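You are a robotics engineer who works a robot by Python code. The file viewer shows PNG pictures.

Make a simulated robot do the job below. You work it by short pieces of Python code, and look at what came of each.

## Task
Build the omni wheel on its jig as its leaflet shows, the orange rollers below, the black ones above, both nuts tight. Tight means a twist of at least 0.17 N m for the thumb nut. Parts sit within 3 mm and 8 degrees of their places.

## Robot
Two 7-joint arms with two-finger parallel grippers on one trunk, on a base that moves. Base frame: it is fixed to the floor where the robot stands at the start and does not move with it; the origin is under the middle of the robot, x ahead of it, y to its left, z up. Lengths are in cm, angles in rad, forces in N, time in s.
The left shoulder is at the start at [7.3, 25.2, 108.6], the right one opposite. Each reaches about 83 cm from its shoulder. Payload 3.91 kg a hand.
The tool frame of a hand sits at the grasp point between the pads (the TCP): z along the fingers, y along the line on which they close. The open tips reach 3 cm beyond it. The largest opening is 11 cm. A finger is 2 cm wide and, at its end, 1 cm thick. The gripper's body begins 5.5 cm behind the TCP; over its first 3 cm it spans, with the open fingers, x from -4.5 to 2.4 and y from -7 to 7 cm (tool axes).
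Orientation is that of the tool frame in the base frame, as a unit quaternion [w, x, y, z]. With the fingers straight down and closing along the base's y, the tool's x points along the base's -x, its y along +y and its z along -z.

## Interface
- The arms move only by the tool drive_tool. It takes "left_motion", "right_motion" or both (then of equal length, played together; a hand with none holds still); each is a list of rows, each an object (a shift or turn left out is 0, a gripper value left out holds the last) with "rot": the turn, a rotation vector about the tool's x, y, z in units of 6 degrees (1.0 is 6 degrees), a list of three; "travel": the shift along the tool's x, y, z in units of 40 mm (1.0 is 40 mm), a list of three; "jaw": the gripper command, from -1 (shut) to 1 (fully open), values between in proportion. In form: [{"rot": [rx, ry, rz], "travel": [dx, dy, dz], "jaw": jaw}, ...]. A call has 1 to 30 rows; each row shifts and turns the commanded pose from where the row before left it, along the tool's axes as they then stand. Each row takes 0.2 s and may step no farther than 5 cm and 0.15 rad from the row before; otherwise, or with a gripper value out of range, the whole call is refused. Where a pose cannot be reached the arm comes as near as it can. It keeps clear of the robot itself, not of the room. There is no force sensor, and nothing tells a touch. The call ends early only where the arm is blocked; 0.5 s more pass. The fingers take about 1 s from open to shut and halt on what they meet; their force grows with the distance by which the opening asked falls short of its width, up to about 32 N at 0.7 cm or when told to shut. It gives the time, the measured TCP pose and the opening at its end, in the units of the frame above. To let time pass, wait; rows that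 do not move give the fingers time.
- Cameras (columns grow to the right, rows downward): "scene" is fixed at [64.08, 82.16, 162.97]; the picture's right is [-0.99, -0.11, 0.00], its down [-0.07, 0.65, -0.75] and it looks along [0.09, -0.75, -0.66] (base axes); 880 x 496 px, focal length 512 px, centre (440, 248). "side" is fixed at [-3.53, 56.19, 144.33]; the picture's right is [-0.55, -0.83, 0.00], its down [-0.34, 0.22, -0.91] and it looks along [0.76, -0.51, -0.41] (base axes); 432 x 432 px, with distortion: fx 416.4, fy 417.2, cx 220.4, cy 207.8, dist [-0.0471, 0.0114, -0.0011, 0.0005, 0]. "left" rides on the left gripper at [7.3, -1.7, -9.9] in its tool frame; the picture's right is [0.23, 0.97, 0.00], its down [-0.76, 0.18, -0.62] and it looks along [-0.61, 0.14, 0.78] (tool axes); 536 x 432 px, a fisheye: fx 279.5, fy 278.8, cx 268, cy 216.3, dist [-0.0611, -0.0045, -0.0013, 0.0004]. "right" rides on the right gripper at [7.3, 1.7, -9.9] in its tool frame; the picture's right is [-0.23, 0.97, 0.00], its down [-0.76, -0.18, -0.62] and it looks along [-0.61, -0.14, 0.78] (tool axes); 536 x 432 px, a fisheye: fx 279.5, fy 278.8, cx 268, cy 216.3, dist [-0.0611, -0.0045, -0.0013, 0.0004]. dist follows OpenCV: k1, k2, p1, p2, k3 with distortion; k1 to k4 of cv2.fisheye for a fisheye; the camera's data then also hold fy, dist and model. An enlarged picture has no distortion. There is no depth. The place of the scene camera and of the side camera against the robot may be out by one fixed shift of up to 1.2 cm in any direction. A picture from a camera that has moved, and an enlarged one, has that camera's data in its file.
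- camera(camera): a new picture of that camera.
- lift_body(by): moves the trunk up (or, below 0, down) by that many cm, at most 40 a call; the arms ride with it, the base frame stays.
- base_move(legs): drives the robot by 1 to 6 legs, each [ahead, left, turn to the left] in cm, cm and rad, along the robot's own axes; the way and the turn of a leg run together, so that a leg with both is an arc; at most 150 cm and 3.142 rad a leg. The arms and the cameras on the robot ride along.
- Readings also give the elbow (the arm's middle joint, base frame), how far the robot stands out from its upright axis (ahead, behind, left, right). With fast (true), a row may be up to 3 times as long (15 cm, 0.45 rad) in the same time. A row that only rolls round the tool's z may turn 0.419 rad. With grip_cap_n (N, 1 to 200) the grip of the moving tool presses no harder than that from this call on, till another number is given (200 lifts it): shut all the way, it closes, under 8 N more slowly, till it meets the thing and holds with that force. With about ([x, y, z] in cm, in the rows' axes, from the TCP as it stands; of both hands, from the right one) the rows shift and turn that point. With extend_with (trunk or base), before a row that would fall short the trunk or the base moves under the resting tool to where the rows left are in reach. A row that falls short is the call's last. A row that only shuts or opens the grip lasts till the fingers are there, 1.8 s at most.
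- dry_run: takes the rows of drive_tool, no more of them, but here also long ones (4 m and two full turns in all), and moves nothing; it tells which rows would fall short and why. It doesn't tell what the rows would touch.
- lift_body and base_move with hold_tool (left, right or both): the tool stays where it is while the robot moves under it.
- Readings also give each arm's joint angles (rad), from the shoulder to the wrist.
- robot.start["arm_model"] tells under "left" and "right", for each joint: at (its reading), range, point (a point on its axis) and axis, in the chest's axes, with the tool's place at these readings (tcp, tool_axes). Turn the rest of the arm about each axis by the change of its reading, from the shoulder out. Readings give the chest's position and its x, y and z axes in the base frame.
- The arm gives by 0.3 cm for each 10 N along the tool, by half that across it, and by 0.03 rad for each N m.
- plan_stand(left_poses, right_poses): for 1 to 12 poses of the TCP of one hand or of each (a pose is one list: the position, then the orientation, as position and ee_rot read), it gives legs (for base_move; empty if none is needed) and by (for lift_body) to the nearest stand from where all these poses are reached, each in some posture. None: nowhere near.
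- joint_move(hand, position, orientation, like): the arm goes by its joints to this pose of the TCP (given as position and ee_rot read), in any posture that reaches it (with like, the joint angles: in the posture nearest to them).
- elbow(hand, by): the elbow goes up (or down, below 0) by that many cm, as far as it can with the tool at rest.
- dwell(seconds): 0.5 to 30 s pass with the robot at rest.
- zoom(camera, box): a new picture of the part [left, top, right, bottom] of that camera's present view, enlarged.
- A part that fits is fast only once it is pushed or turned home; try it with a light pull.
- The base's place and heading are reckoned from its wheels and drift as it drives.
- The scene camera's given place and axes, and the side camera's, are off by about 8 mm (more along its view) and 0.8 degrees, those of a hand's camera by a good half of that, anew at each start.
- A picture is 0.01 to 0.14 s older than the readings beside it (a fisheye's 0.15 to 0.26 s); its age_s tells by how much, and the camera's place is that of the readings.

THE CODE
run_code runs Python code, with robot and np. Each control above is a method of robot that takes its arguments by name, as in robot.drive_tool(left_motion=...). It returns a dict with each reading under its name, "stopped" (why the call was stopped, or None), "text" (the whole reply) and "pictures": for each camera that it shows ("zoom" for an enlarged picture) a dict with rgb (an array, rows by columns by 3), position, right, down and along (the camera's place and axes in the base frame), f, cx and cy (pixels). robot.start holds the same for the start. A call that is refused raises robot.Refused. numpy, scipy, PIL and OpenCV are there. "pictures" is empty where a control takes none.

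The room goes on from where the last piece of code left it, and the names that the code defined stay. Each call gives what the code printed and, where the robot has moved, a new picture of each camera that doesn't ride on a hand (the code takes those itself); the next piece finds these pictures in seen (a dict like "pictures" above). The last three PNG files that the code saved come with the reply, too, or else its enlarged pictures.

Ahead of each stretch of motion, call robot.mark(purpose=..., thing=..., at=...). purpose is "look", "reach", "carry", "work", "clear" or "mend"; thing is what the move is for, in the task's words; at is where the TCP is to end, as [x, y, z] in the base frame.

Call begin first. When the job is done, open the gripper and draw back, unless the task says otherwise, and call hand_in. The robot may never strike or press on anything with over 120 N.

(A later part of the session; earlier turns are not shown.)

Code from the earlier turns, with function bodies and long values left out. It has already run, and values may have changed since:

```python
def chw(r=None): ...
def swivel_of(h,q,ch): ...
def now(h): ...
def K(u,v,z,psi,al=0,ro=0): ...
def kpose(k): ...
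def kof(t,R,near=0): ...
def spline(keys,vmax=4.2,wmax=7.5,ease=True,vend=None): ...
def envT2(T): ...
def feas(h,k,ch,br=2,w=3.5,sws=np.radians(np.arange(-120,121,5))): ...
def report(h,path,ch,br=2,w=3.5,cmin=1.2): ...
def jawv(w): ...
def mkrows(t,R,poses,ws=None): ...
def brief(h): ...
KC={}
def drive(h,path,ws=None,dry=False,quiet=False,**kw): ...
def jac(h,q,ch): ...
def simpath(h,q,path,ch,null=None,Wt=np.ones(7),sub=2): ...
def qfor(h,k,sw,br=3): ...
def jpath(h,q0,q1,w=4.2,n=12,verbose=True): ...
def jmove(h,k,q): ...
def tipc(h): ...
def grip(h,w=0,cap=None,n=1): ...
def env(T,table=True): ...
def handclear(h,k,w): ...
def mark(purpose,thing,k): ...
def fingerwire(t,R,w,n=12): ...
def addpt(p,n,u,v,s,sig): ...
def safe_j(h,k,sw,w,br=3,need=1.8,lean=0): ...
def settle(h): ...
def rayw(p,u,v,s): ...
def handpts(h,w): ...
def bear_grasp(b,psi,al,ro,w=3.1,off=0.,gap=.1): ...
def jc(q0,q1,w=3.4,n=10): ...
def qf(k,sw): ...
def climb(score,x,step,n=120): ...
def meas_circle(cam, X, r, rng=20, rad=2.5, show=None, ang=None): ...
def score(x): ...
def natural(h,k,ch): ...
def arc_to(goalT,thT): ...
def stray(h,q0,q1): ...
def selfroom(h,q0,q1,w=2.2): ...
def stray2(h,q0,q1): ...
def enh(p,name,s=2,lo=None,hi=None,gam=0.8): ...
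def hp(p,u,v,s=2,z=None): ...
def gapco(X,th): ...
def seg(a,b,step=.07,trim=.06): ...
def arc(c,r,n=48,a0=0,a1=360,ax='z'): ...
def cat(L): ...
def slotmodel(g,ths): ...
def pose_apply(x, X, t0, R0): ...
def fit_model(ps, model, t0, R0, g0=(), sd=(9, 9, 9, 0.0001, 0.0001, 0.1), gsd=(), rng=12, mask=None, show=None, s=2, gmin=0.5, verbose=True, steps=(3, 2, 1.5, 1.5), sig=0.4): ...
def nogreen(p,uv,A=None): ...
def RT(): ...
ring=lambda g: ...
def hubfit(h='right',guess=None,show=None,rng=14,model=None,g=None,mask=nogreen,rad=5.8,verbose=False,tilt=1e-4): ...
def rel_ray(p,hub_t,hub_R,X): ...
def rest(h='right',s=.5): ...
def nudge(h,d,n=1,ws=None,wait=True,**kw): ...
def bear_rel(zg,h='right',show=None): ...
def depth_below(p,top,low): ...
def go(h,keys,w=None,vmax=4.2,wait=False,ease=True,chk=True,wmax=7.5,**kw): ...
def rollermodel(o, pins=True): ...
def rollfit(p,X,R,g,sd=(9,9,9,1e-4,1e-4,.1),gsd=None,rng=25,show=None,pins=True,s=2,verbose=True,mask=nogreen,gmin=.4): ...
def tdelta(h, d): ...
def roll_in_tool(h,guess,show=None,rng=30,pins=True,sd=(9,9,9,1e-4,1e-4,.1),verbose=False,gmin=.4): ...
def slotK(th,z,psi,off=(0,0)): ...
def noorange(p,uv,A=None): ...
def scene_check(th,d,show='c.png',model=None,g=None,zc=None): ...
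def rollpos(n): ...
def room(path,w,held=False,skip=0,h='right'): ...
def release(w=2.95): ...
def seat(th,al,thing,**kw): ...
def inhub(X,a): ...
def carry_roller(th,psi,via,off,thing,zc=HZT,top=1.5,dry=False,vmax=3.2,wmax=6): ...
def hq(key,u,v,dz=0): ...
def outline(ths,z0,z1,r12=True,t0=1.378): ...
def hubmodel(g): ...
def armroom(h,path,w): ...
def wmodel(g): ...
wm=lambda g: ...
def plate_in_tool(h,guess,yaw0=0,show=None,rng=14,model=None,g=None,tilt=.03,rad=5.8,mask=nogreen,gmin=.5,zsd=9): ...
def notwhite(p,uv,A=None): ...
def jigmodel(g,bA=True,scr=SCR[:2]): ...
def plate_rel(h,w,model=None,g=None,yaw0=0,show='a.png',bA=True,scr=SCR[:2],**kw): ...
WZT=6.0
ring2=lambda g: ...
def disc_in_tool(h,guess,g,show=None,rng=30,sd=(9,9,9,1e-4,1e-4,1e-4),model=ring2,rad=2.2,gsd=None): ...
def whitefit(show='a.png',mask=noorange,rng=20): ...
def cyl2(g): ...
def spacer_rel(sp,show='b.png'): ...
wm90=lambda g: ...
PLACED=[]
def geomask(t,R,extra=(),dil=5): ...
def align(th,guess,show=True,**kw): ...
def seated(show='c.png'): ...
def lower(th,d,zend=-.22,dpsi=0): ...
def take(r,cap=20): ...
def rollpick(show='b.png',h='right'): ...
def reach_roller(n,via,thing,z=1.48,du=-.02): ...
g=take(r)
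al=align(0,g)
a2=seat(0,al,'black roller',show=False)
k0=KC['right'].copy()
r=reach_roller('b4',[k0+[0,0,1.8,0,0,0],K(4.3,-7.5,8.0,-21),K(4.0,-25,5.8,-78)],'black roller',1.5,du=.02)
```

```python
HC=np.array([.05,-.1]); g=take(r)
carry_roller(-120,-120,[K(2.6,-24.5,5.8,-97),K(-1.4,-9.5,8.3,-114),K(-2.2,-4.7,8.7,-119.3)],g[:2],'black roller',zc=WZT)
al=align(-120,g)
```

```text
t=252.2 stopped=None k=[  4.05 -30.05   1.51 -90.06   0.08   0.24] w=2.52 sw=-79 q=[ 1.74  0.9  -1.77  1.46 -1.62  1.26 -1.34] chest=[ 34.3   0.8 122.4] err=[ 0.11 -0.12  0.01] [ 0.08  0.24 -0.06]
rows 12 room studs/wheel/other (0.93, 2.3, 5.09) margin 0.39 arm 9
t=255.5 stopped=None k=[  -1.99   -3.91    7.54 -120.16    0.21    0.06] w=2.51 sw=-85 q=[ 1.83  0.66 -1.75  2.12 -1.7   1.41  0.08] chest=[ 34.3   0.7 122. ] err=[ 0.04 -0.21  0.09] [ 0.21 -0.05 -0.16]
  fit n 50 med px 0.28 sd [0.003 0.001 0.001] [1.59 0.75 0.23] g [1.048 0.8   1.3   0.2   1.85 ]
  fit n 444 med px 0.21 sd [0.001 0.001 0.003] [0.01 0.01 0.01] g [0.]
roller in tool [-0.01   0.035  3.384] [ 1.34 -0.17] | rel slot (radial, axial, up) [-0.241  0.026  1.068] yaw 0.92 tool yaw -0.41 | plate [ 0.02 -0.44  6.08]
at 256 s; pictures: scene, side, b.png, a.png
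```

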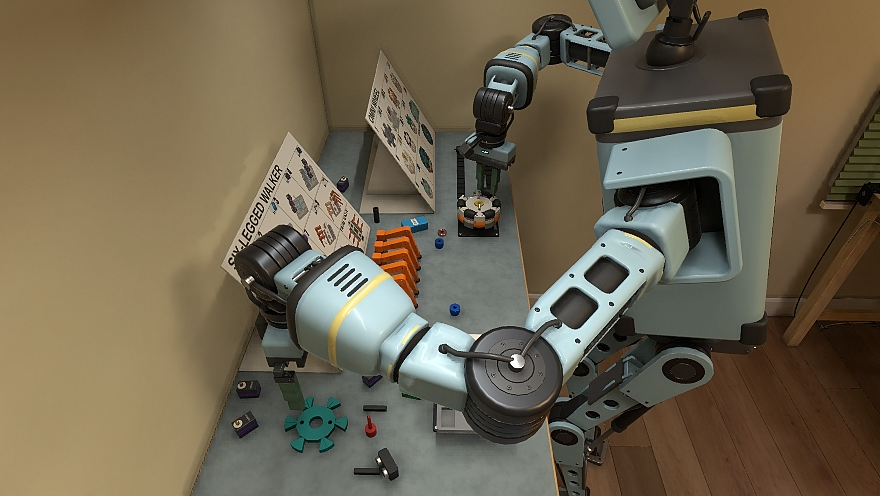

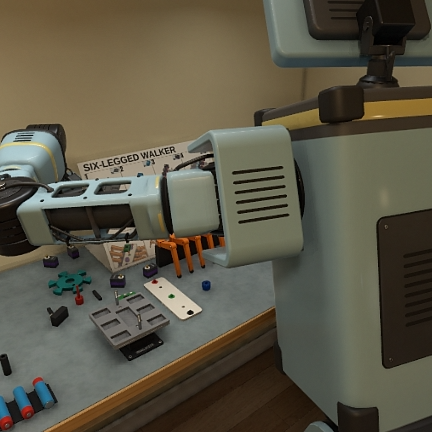

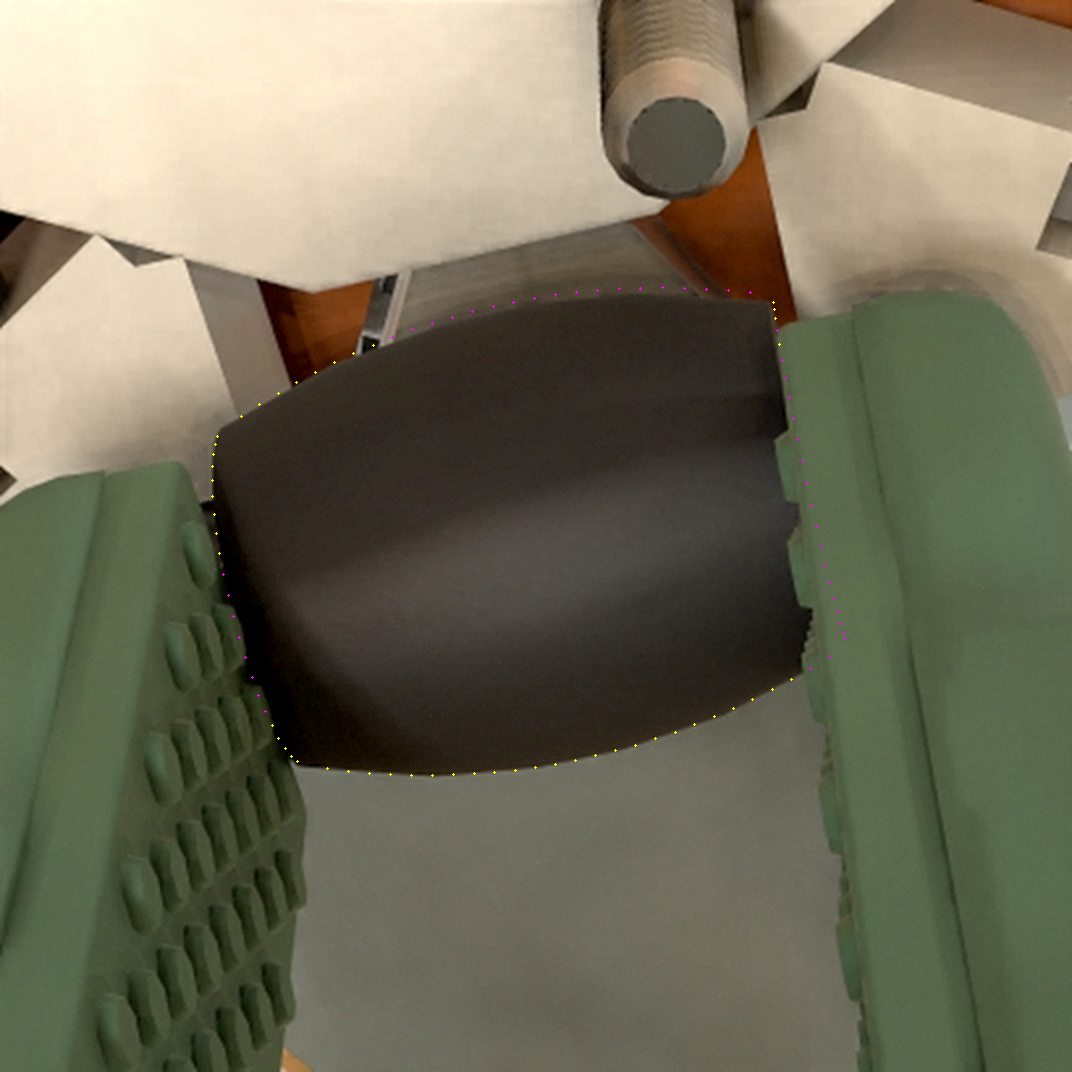

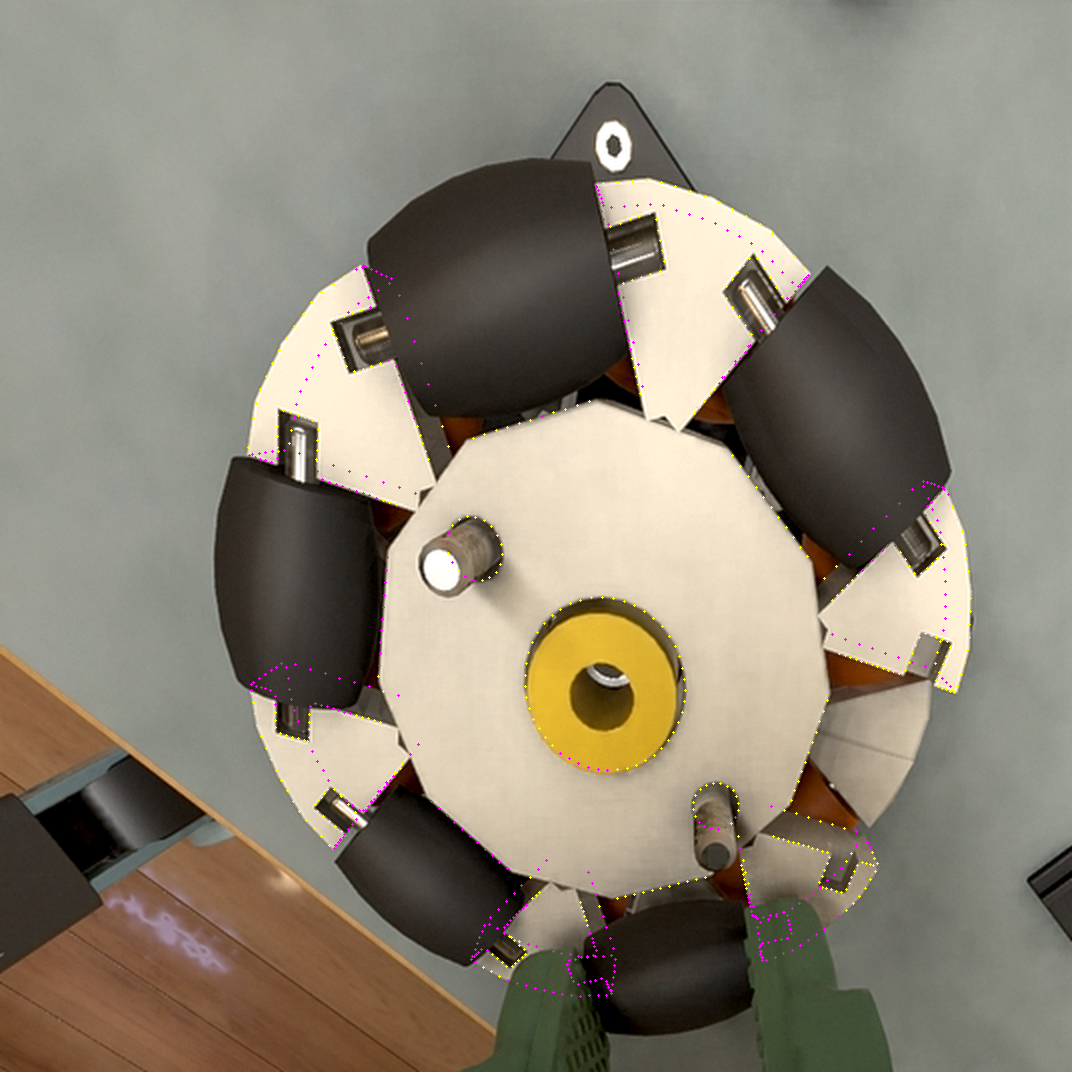

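```python
for gz in(3.38,3.55):
    rr=roll_in_tool('right',[-.01-(gz-3.38)*.55,0,gz],pins=False,rng=4,sd=(9,9,.3,.03,.03,.02),gmin=.2,verbose=True,show='b.png'); print('free fit',rr[0].round(3),rr[1].round(1))
al=align(-120,rr[0],show=False)
ry,ds=scene_check(-120,al[0],model=wm90,g=[0],zc=WZT); print('scene says',ds.round(3))
```

```text
fit n 65 med px 0.28 sd [0.006 0.005 0.011] [1.58 0.74 0.19] g [1.048 0.8   1.3   0.2   1.85 ]
free fit [-0.088 -0.001  3.494] [0.2 0.4]
  fit n 65 med px 0.25 sd [0.006 0.005 0.011] [1.58 0.74 0.19] g [1.048 0.8   1.3   0.2   1.85 ]
free fit [-0.086 -0.003  3.498] [0.2 0.5]
  fit n 67 med px 0.26 sd [0.002 0.001 0.001] [1.58 0.73 0.17] g [1.048 0.8   1.3   0.2   1.85 ]
  fit n 448 med px 0.21 sd [0.001 0.001 0.003] [0.01 0.01 0.01] g [0.]
roller in tool [-0.086 -0.003  3.498] [0.21 0.44] | rel slot (radial, axial, up) [-0.165 -0.012  0.954] yaw -0.2 tool yaw -0.41 | plate [ 0.02 -0.44  6.08]
scene says [-0.152 -0.011  0.954]
at 256 s; pictures: b.png, c.png
```

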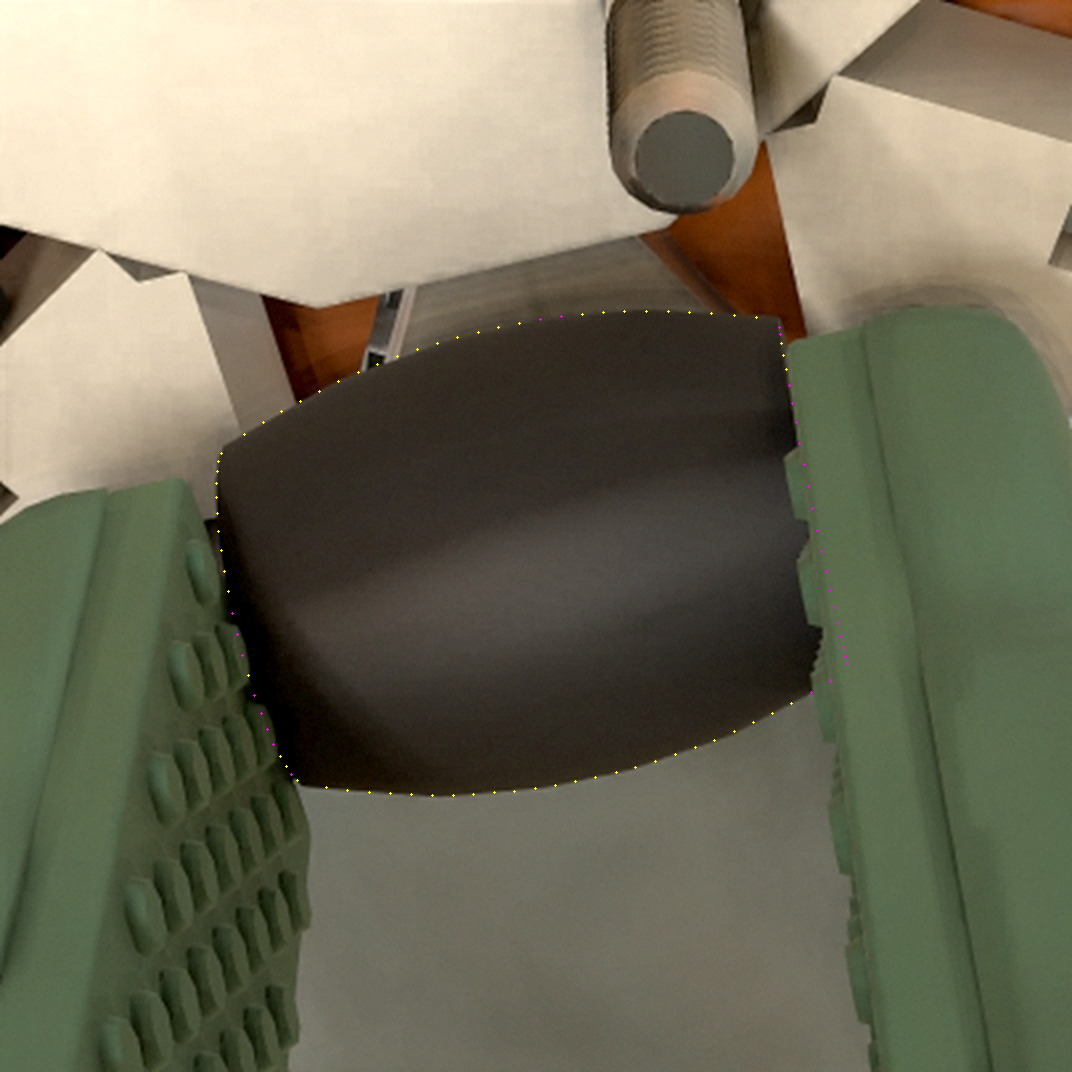

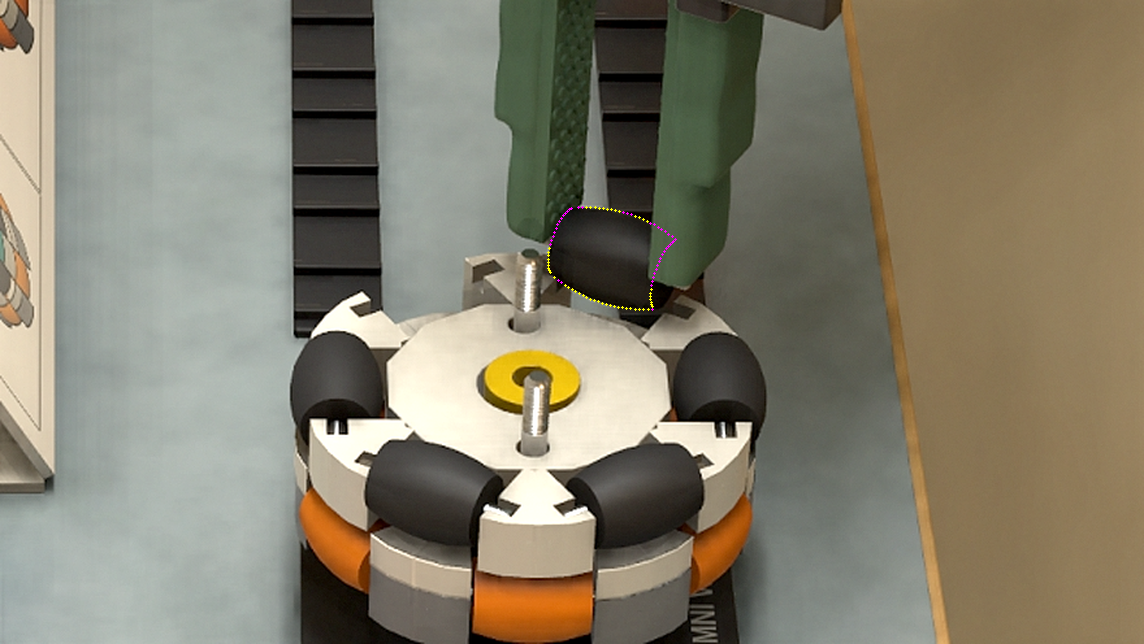

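```python
al[0][0]=-.155
a2=seat(-120,al,'black roller',show=False)
assert a2[0][2]<-.08
PLACED.append(-120)
mark('clear','black roller',KC['right']+[0,0,1.8,0,0,0]); release(); k0=KC['right'].copy()
r=reach_roller('b5',[k0+[-.05,-.1,1.8,0,0,0],K(-1.2,-10,7.8,-114),K(3.2,-29.5,5.6,-94)],'black roller',1.46,du=.02); seated()
```

```text
t=257.4 stopped=None k=[  -2.06   -4.13    6.34 -120.17    0.16    0.07] w=2.51 sw=-85 q=[ 1.81  0.66 -1.77  2.1  -1.73  1.39  0.07] chest=[ 34.3   0.7 122. ] err=[ 0.05 -0.28  0.08] [ 0.17 -0.02 -0.17]
  fit n 50 med px 0.25 sd [0.002 0.002 0.001] [1.58 0.74 0.19] g [1.048 0.8   1.3   0.2   1.85 ]
  fit n 418 med px 0.21 sd [0.001 0.001 0.003] [0.01 0.01 0.02] g [0.]
roller in tool [-0.085 -0.005  3.498] [0.26 0.3 ] | rel slot (radial, axial, up) [-0.007  0.066 -0.267] yaw -0.2 tool yaw -0.46 | plate [ 0.01 -0.4   6.08]
t=258.3 stopped=None k=[  -2.05   -4.13    6.34 -120.17    0.16    0.07] w=2.93 sw=-85 q=[ 1.81  0.66 -1.77  2.1  -1.73  1.39  0.07] chest=[ 34.3   0.7 122. ] err=[ 0.05 -0.28  0.08] [ 0.17 -0.02 -0.17]
room (1.27, 2.59, 4.61) {'table': 5.2}
t=261.4 stopped=None k=[  3.97 -34.69   1.44 -90.11  -0.16   0.16] w=3.42 sw=-78 q=[ 1.75  0.92 -1.79  1.34 -1.57  1.25 -1.48] chest=[ 34.3   0.7 122. ] err=[ 0.02 -0.27 -0.02] [-0.16  0.16 -0.11]
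  fit n 87 med px 0.38 sd [0.002 0.005 0.009] [0.01 0.01 0.07] g [1.048 0.8   1.3   0.2   1.85 ]
score 0.76 roller in tool [-0.063  0.104  3.138] [0.11 0.  ]
plate [ 0.058 -0.103  6.   ] 0.27
at 261 s; pictures: scene, side, b.png, c.png
```

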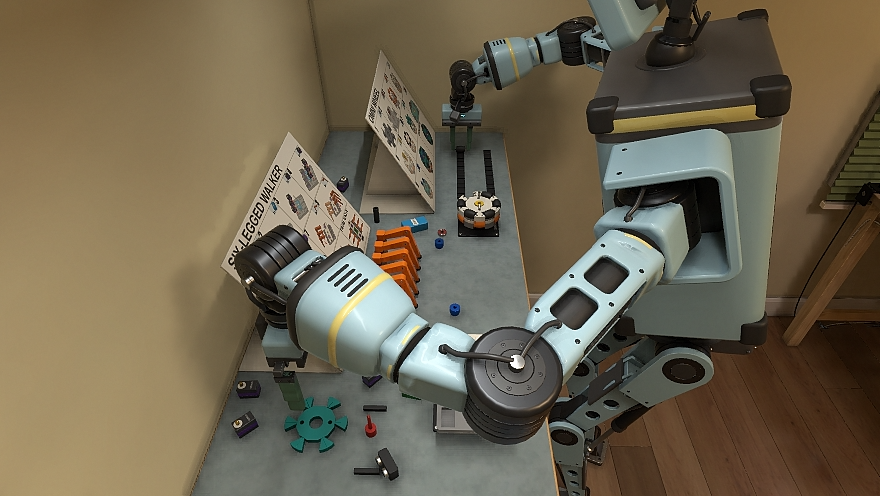

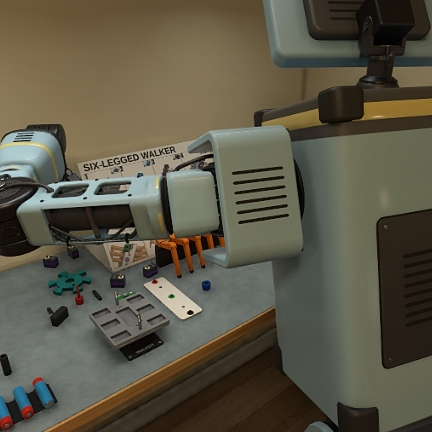

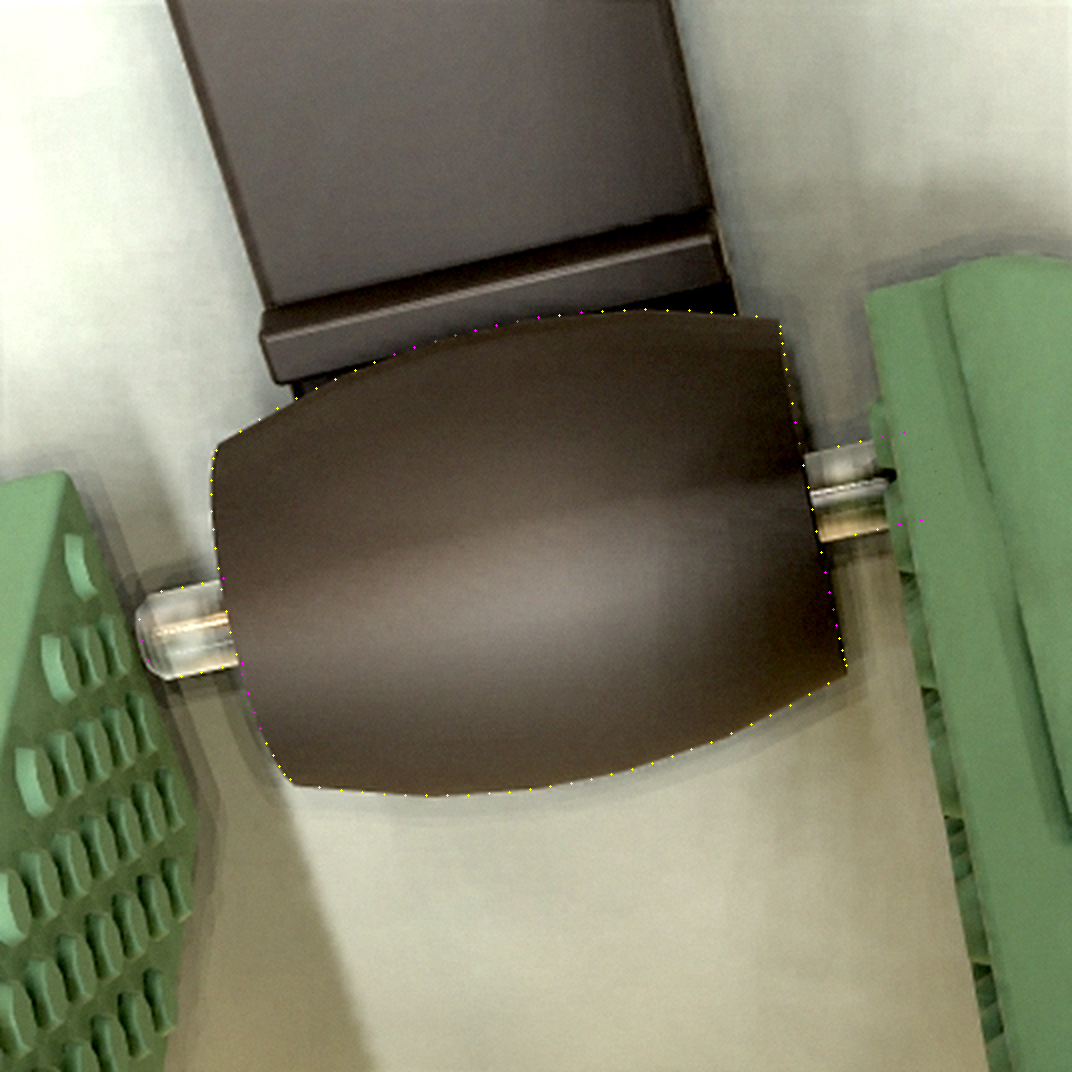

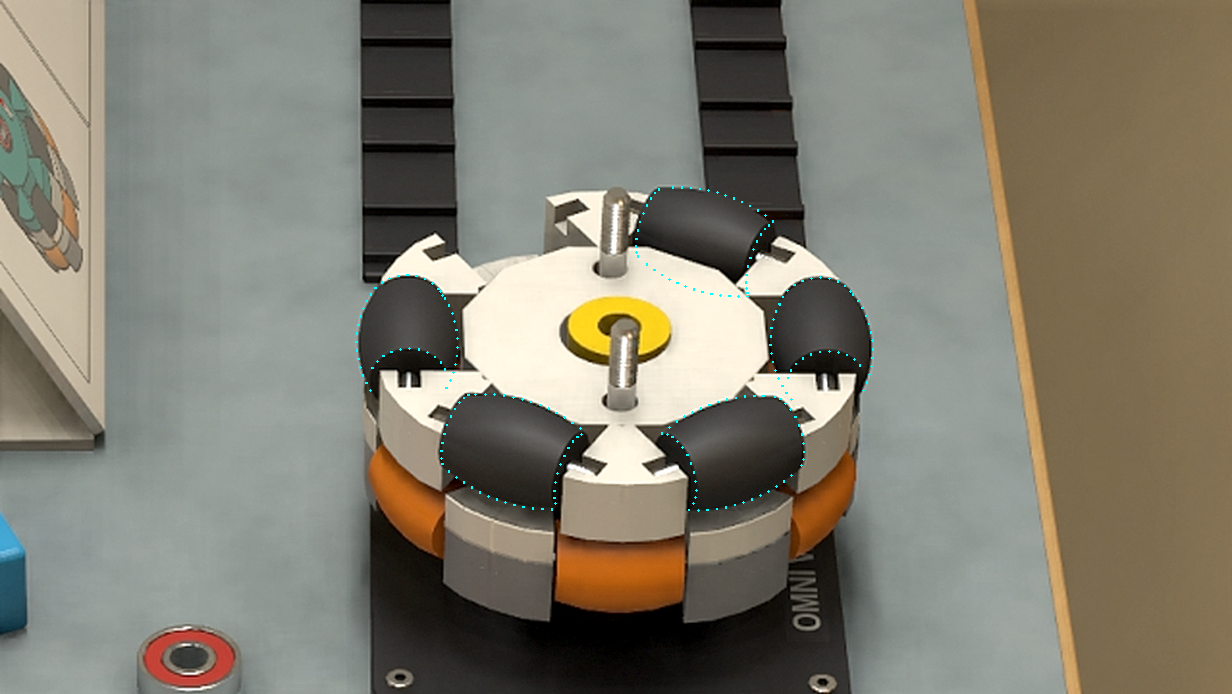

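```python
mark('reach','black roller',KC['right']+np.r_[tdelta('right',[0,.1,-.15]),0,0,0])
nudge('right',tdelta('right',[0,.1,-.15])); r=rollpick()
```

```text
t=262.5 stopped=None k=[  4.1  -34.61   1.54 -90.09  -0.16   0.21] w=3.42 sw=-78 q=[ 1.75  0.91 -1.78  1.33 -1.57  1.26 -1.48] chest=[ 34.3   0.7 122. ] err=[ 0.05 -0.19 -0.07] [-0.16  0.21 -0.1 ]
  fit n 74 med px 0.2 sd [0.002 0.006 0.01 ] [0.01 0.01 0.06] g [1.048 0.8   1.3   0.2   1.85 ]
score 0.69 roller in tool [-0.051 -0.046  3.309] [-0.04  0.  ]
at 262 s; pictures: scene, side, b.png
```

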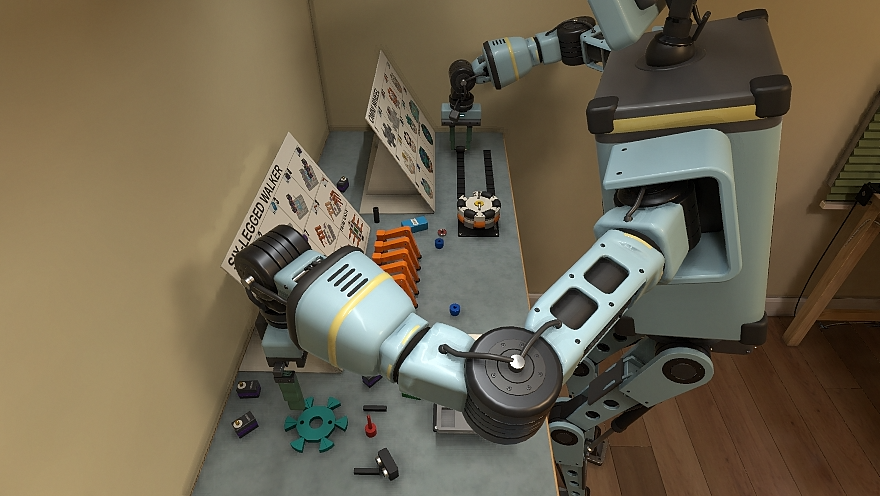

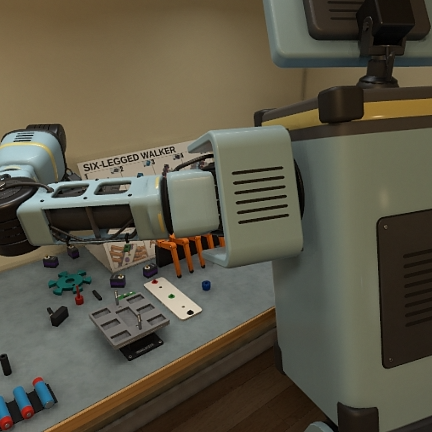

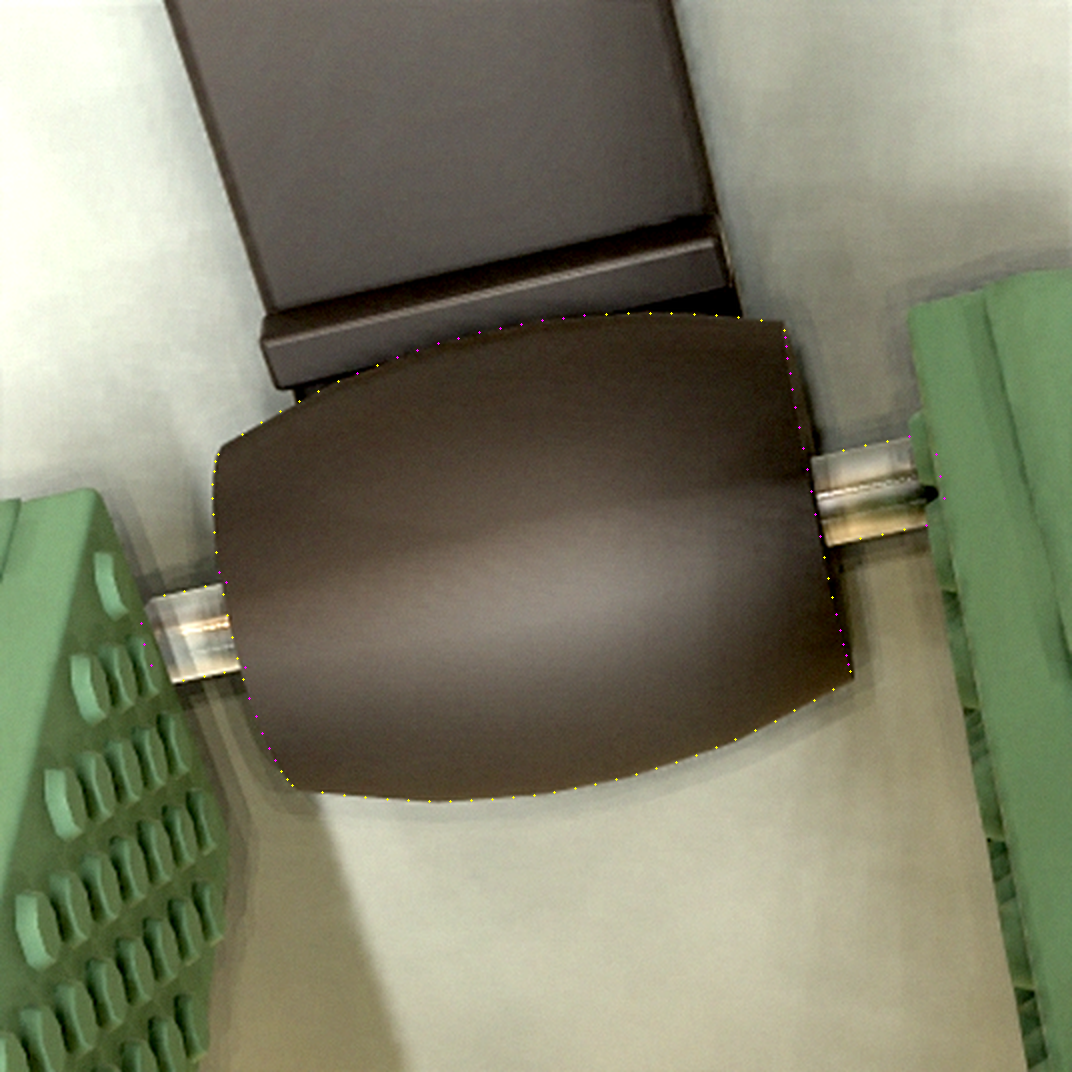

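```python
g=take(r); print(g)
via=[K(3.6,-28,5.8,-84),K(2.5,-9.5,8.3,-66),K(2.2,-4.7,8.7,-60.7)]
carry_roller(-60,-60,via,g[:2],'black roller',zc=WZT,dry=True)
rr=roll_in_tool('right',g,pins=False,sd=(9,9,.3,.03,.03,.02),gmin=.2,show='b.png',rng=6); print(rr[:2])
```

```text
t=263.4 stopped=None k=[  4.1  -34.61   1.53 -90.09  -0.16   0.21] w=2.51 sw=-78 q=[ 1.75  0.91 -1.78  1.33 -1.57  1.26 -1.48] chest=[ 34.3   0.7 122. ] err=[ 0.05 -0.19 -0.08] [-0.16  0.21 -0.09]
[-0.061  0.     3.329]
rows 13 room studs/wheel/other (1.03, 2.65, 5.14) margin 0.55 arm 9
[[  4.1 -34.4   3.  -90.    0.    0. ]
 [  3.9 -32.3   4.9 -88.2   0.    0. ]
 [  3.7 -29.4   5.5 -85.3   0.    0. ]
 [  3.5 -26.4   6.1 -82.5   0.    0. ]
 [  3.3 -23.5   6.6 -79.7   0.    0. ]
 [  3.1 -20.5   7.1 -76.9   0.    0. ]
 [  3.  -17.5   7.5 -74.    0.    0. ]
 [  2.8 -14.5   7.8 -71.1   0.    0. ]
 [  2.6 -11.5   8.1 -68.1   0.    0. ]
 [  2.4  -8.5   8.4 -64.9   0.    0. ]
 [  2.2  -5.5   8.7 -61.5   0.    0. ]
 [  2.2  -3.8   8.2 -60.    0.    0. ]
 [  2.2  -3.8   7.5 -60.    0.    0. ]]
(array([-0.064,  0.011,  3.296]), array([ 0.122, -0.576]))
at 263 s; pictures: scene, side, b.png
```

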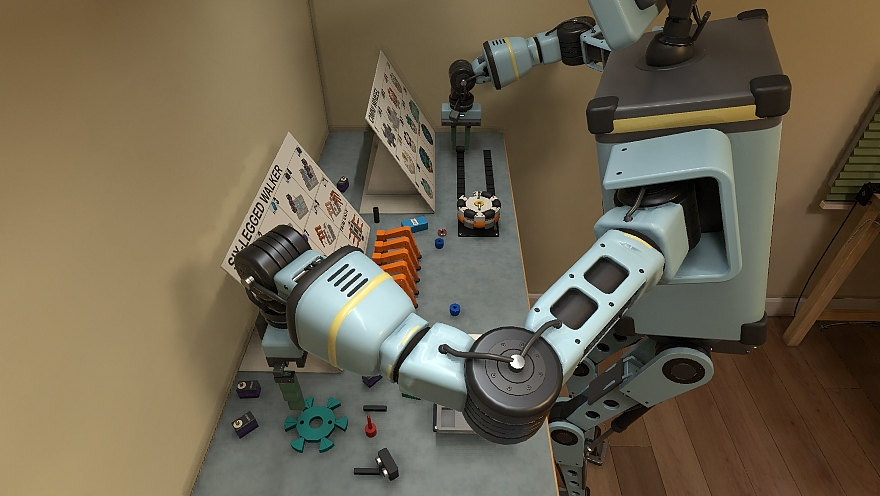

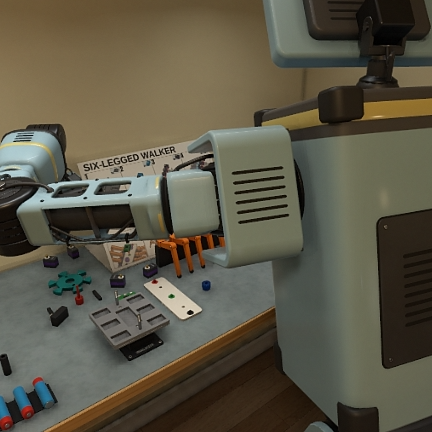

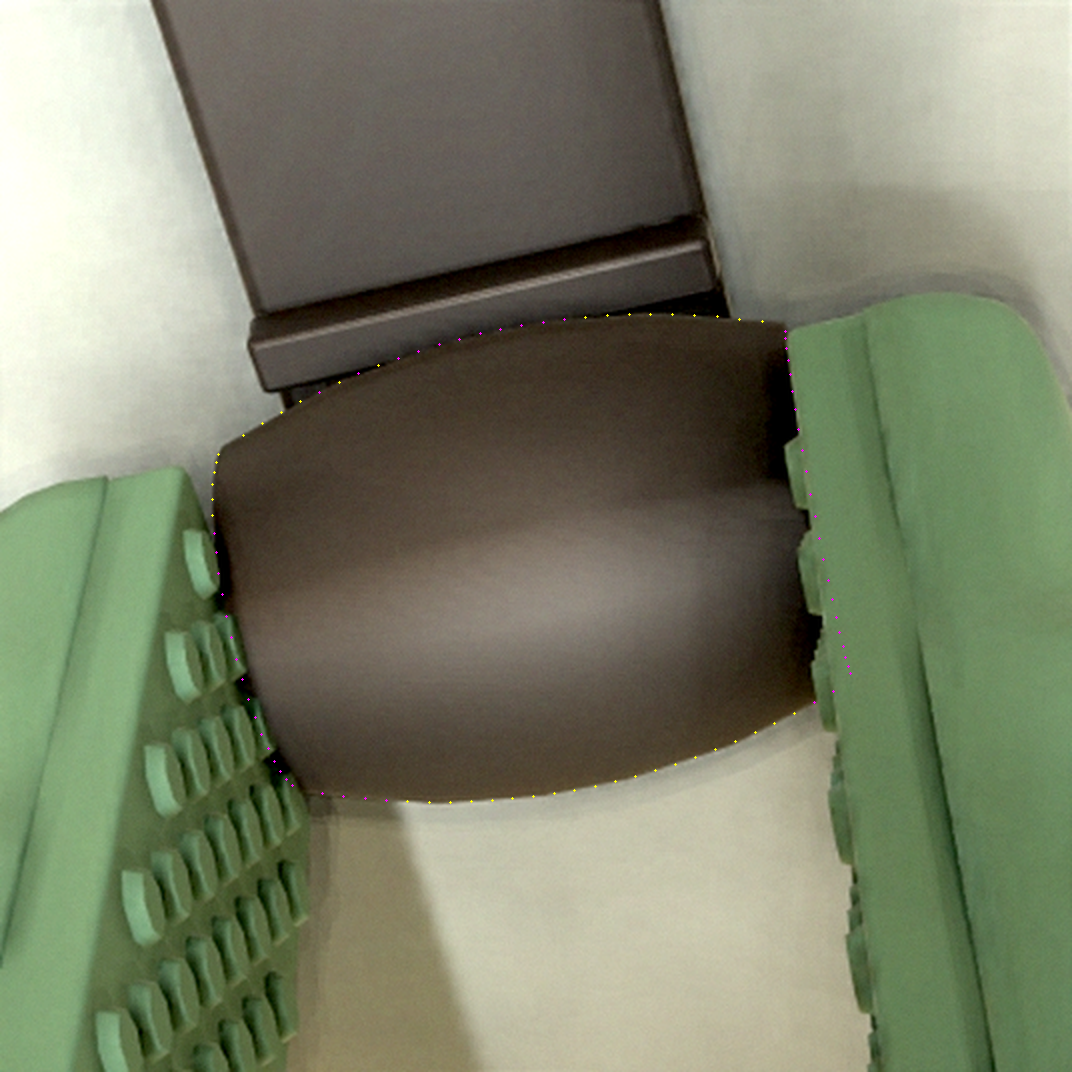

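```python
carry_roller(-60,-60,via,g[:2],'black roller',zc=WZT)
rr=roll_in_tool('right',g,pins=False,sd=(9,9,.3,.03,.03,.02),gmin=.2,rng=10,verbose=True); print(rr[:2])
if abs(rr[0][2]-g[2])>.08: g=rr[0].copy(); print('depth updated')
al=align(-60,g)
```

```text
rows 13 room studs/wheel/other (1.03, 2.65, 5.14) margin 0.55 arm 9
t=267.0 stopped=None k=[  2.32  -3.94   7.29 -60.23  -0.15   0.03] w=2.51 sw=-84 q=[ 1.85  0.58 -1.76  1.95 -1.66  1.39 -1.06] chest=[ 34.3   0.7 122. ] err=[ 0.15 -0.16 -0.16] [-0.14 -0.05 -0.23]
  fit n 58 med px 0.29 sd [0.003 0.007 0.012] [1.41 1.08 0.24] g [1.048 0.8   1.3   0.2   1.85 ]
(array([-0.079,  0.004,  3.328]), array([ 0.067, -0.57 ]))
  fit n 58 med px 0.29 sd [0.002 0.002 0.001] [1.4  1.06 0.2 ] g [1.048 0.8   1.3   0.2   1.85 ]
  fit n 394 med px 0.21 sd [0.001 0.001 0.003] [0.01 0.01 0.02] g [0.]
roller in tool [-0.079  0.004  3.329] [ 0.04 -0.52] | rel slot (radial, axial, up) [-0.006  0.163  0.971] yaw -0.57 tool yaw -0.61 | plate [ 0.02 -0.35  5.98]
at 267 s; pictures: scene, side, b.png, a.png
```

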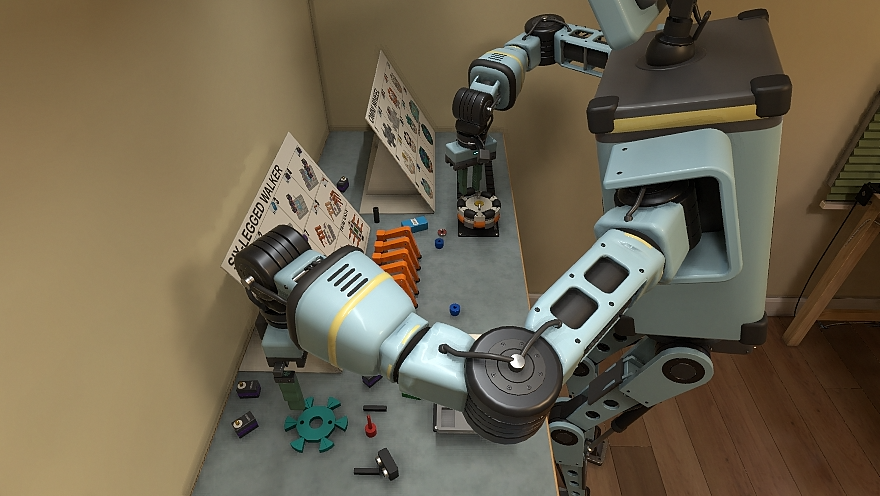

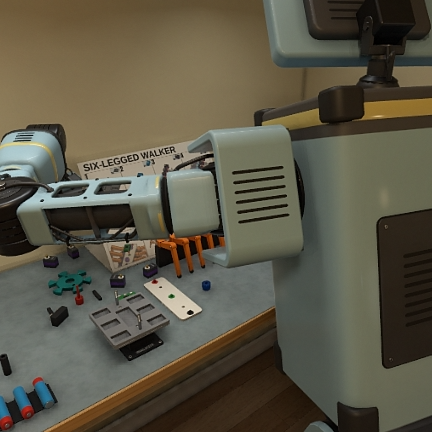

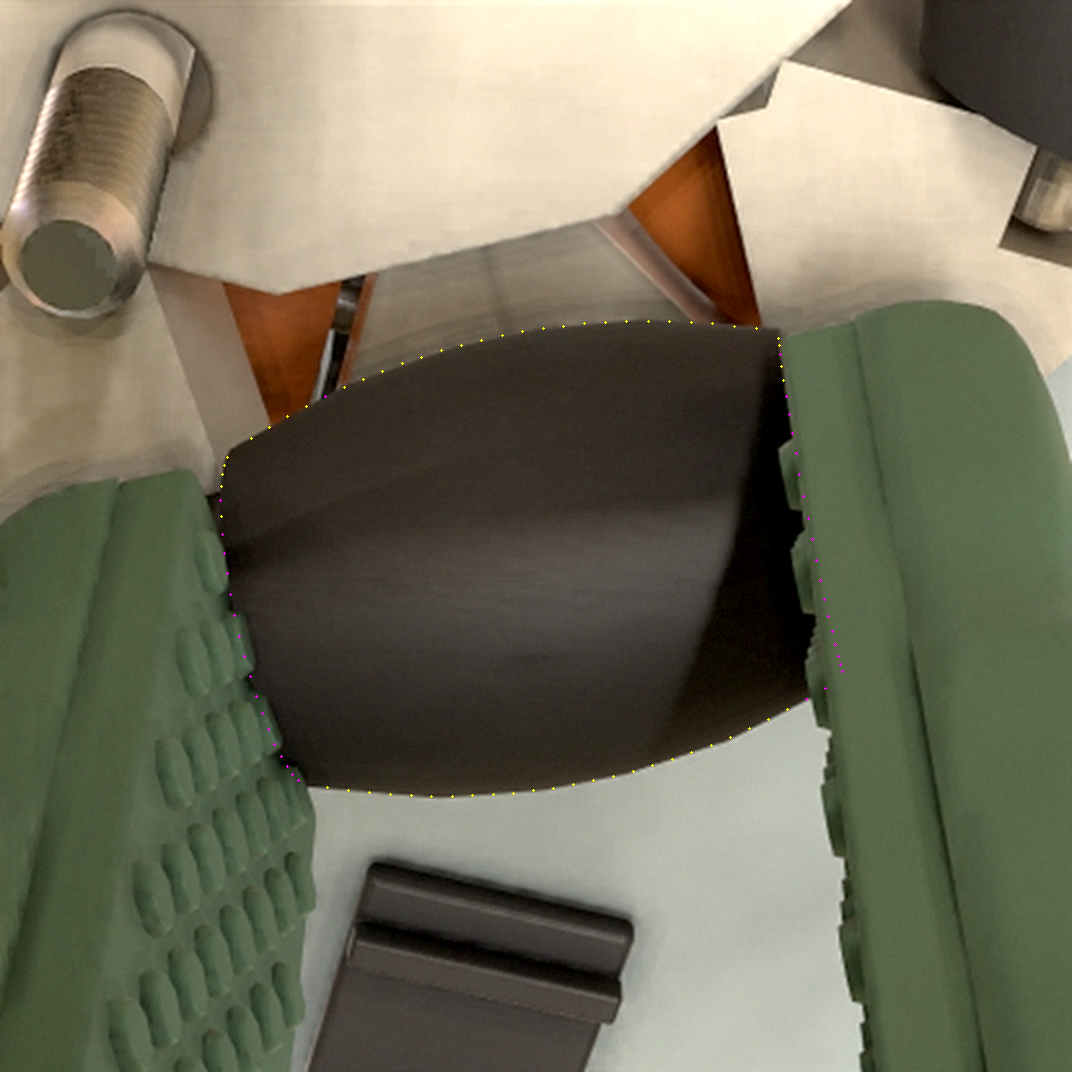

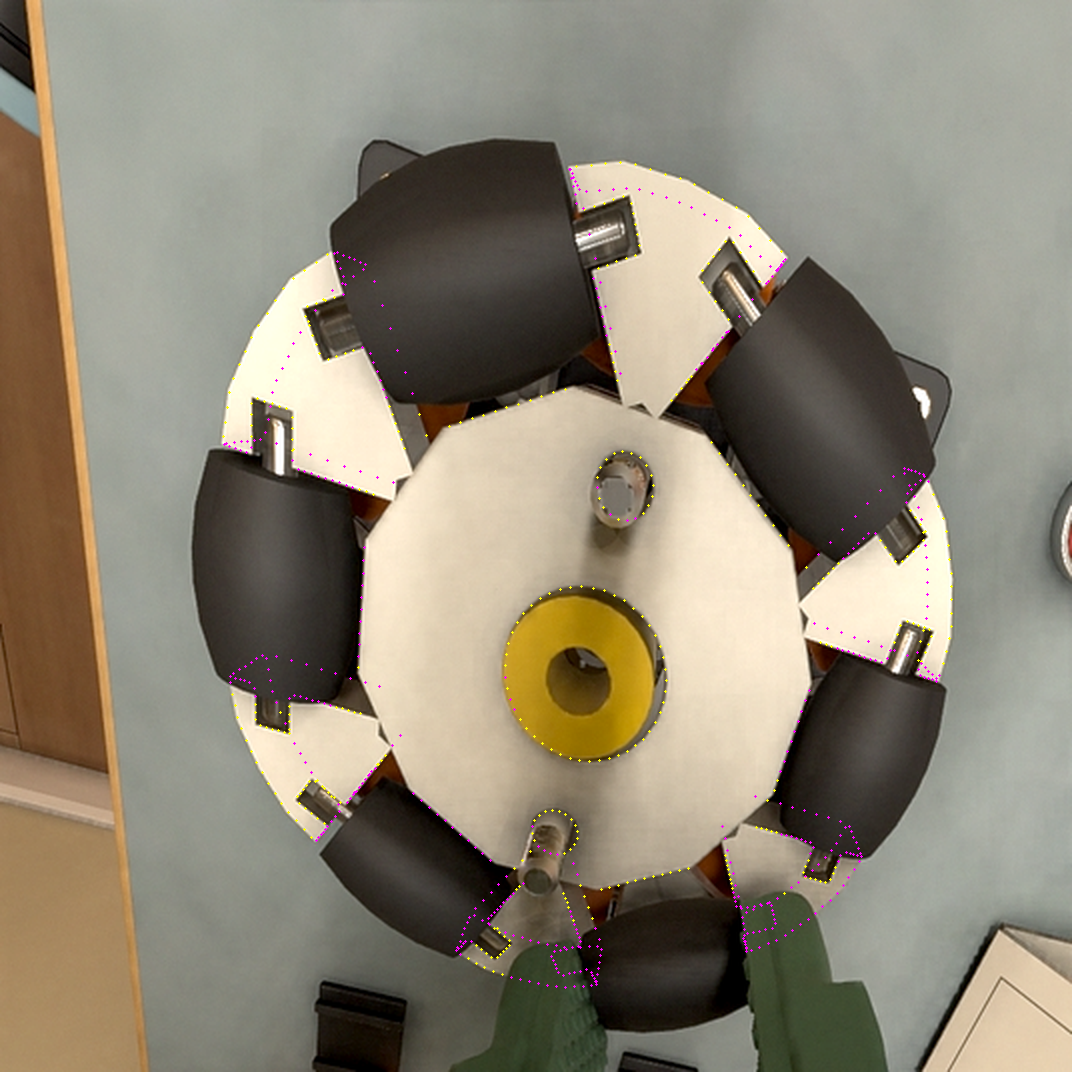

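```python
a2=seat(-60,al,'black roller')
```

```text
t=268.7 stopped=None k=[  2.17  -4.2    6.28 -60.23  -0.13   0.04] w=2.51 sw=-84 q=[ 1.83  0.58 -1.78  1.95 -1.69  1.37 -1.06] chest=[ 34.3   0.7 122. ] err=[ 0.14 -0.33  0.04] [-0.13 -0.03 -0.23]
  fit n 47 med px 0.26 sd [0.003 0.003 0.001] [1.42 1.11 0.35] g [1.048 0.8   1.3   0.2   1.85 ]
  fit n 371 med px 0.23 sd [0.001 0.001 0.003] [0.01 0.01 0.02] g [0.]
roller in tool [-0.076  0.004  3.329] [ 0.  -0.6] | rel slot (radial, axial, up) [ 0.037 -0.052 -0.125] yaw -0.33 tool yaw -0.34 | plate [ 0.15 -0.46  5.99]
at 269 s; pictures: scene, side, b.png, a.png
```

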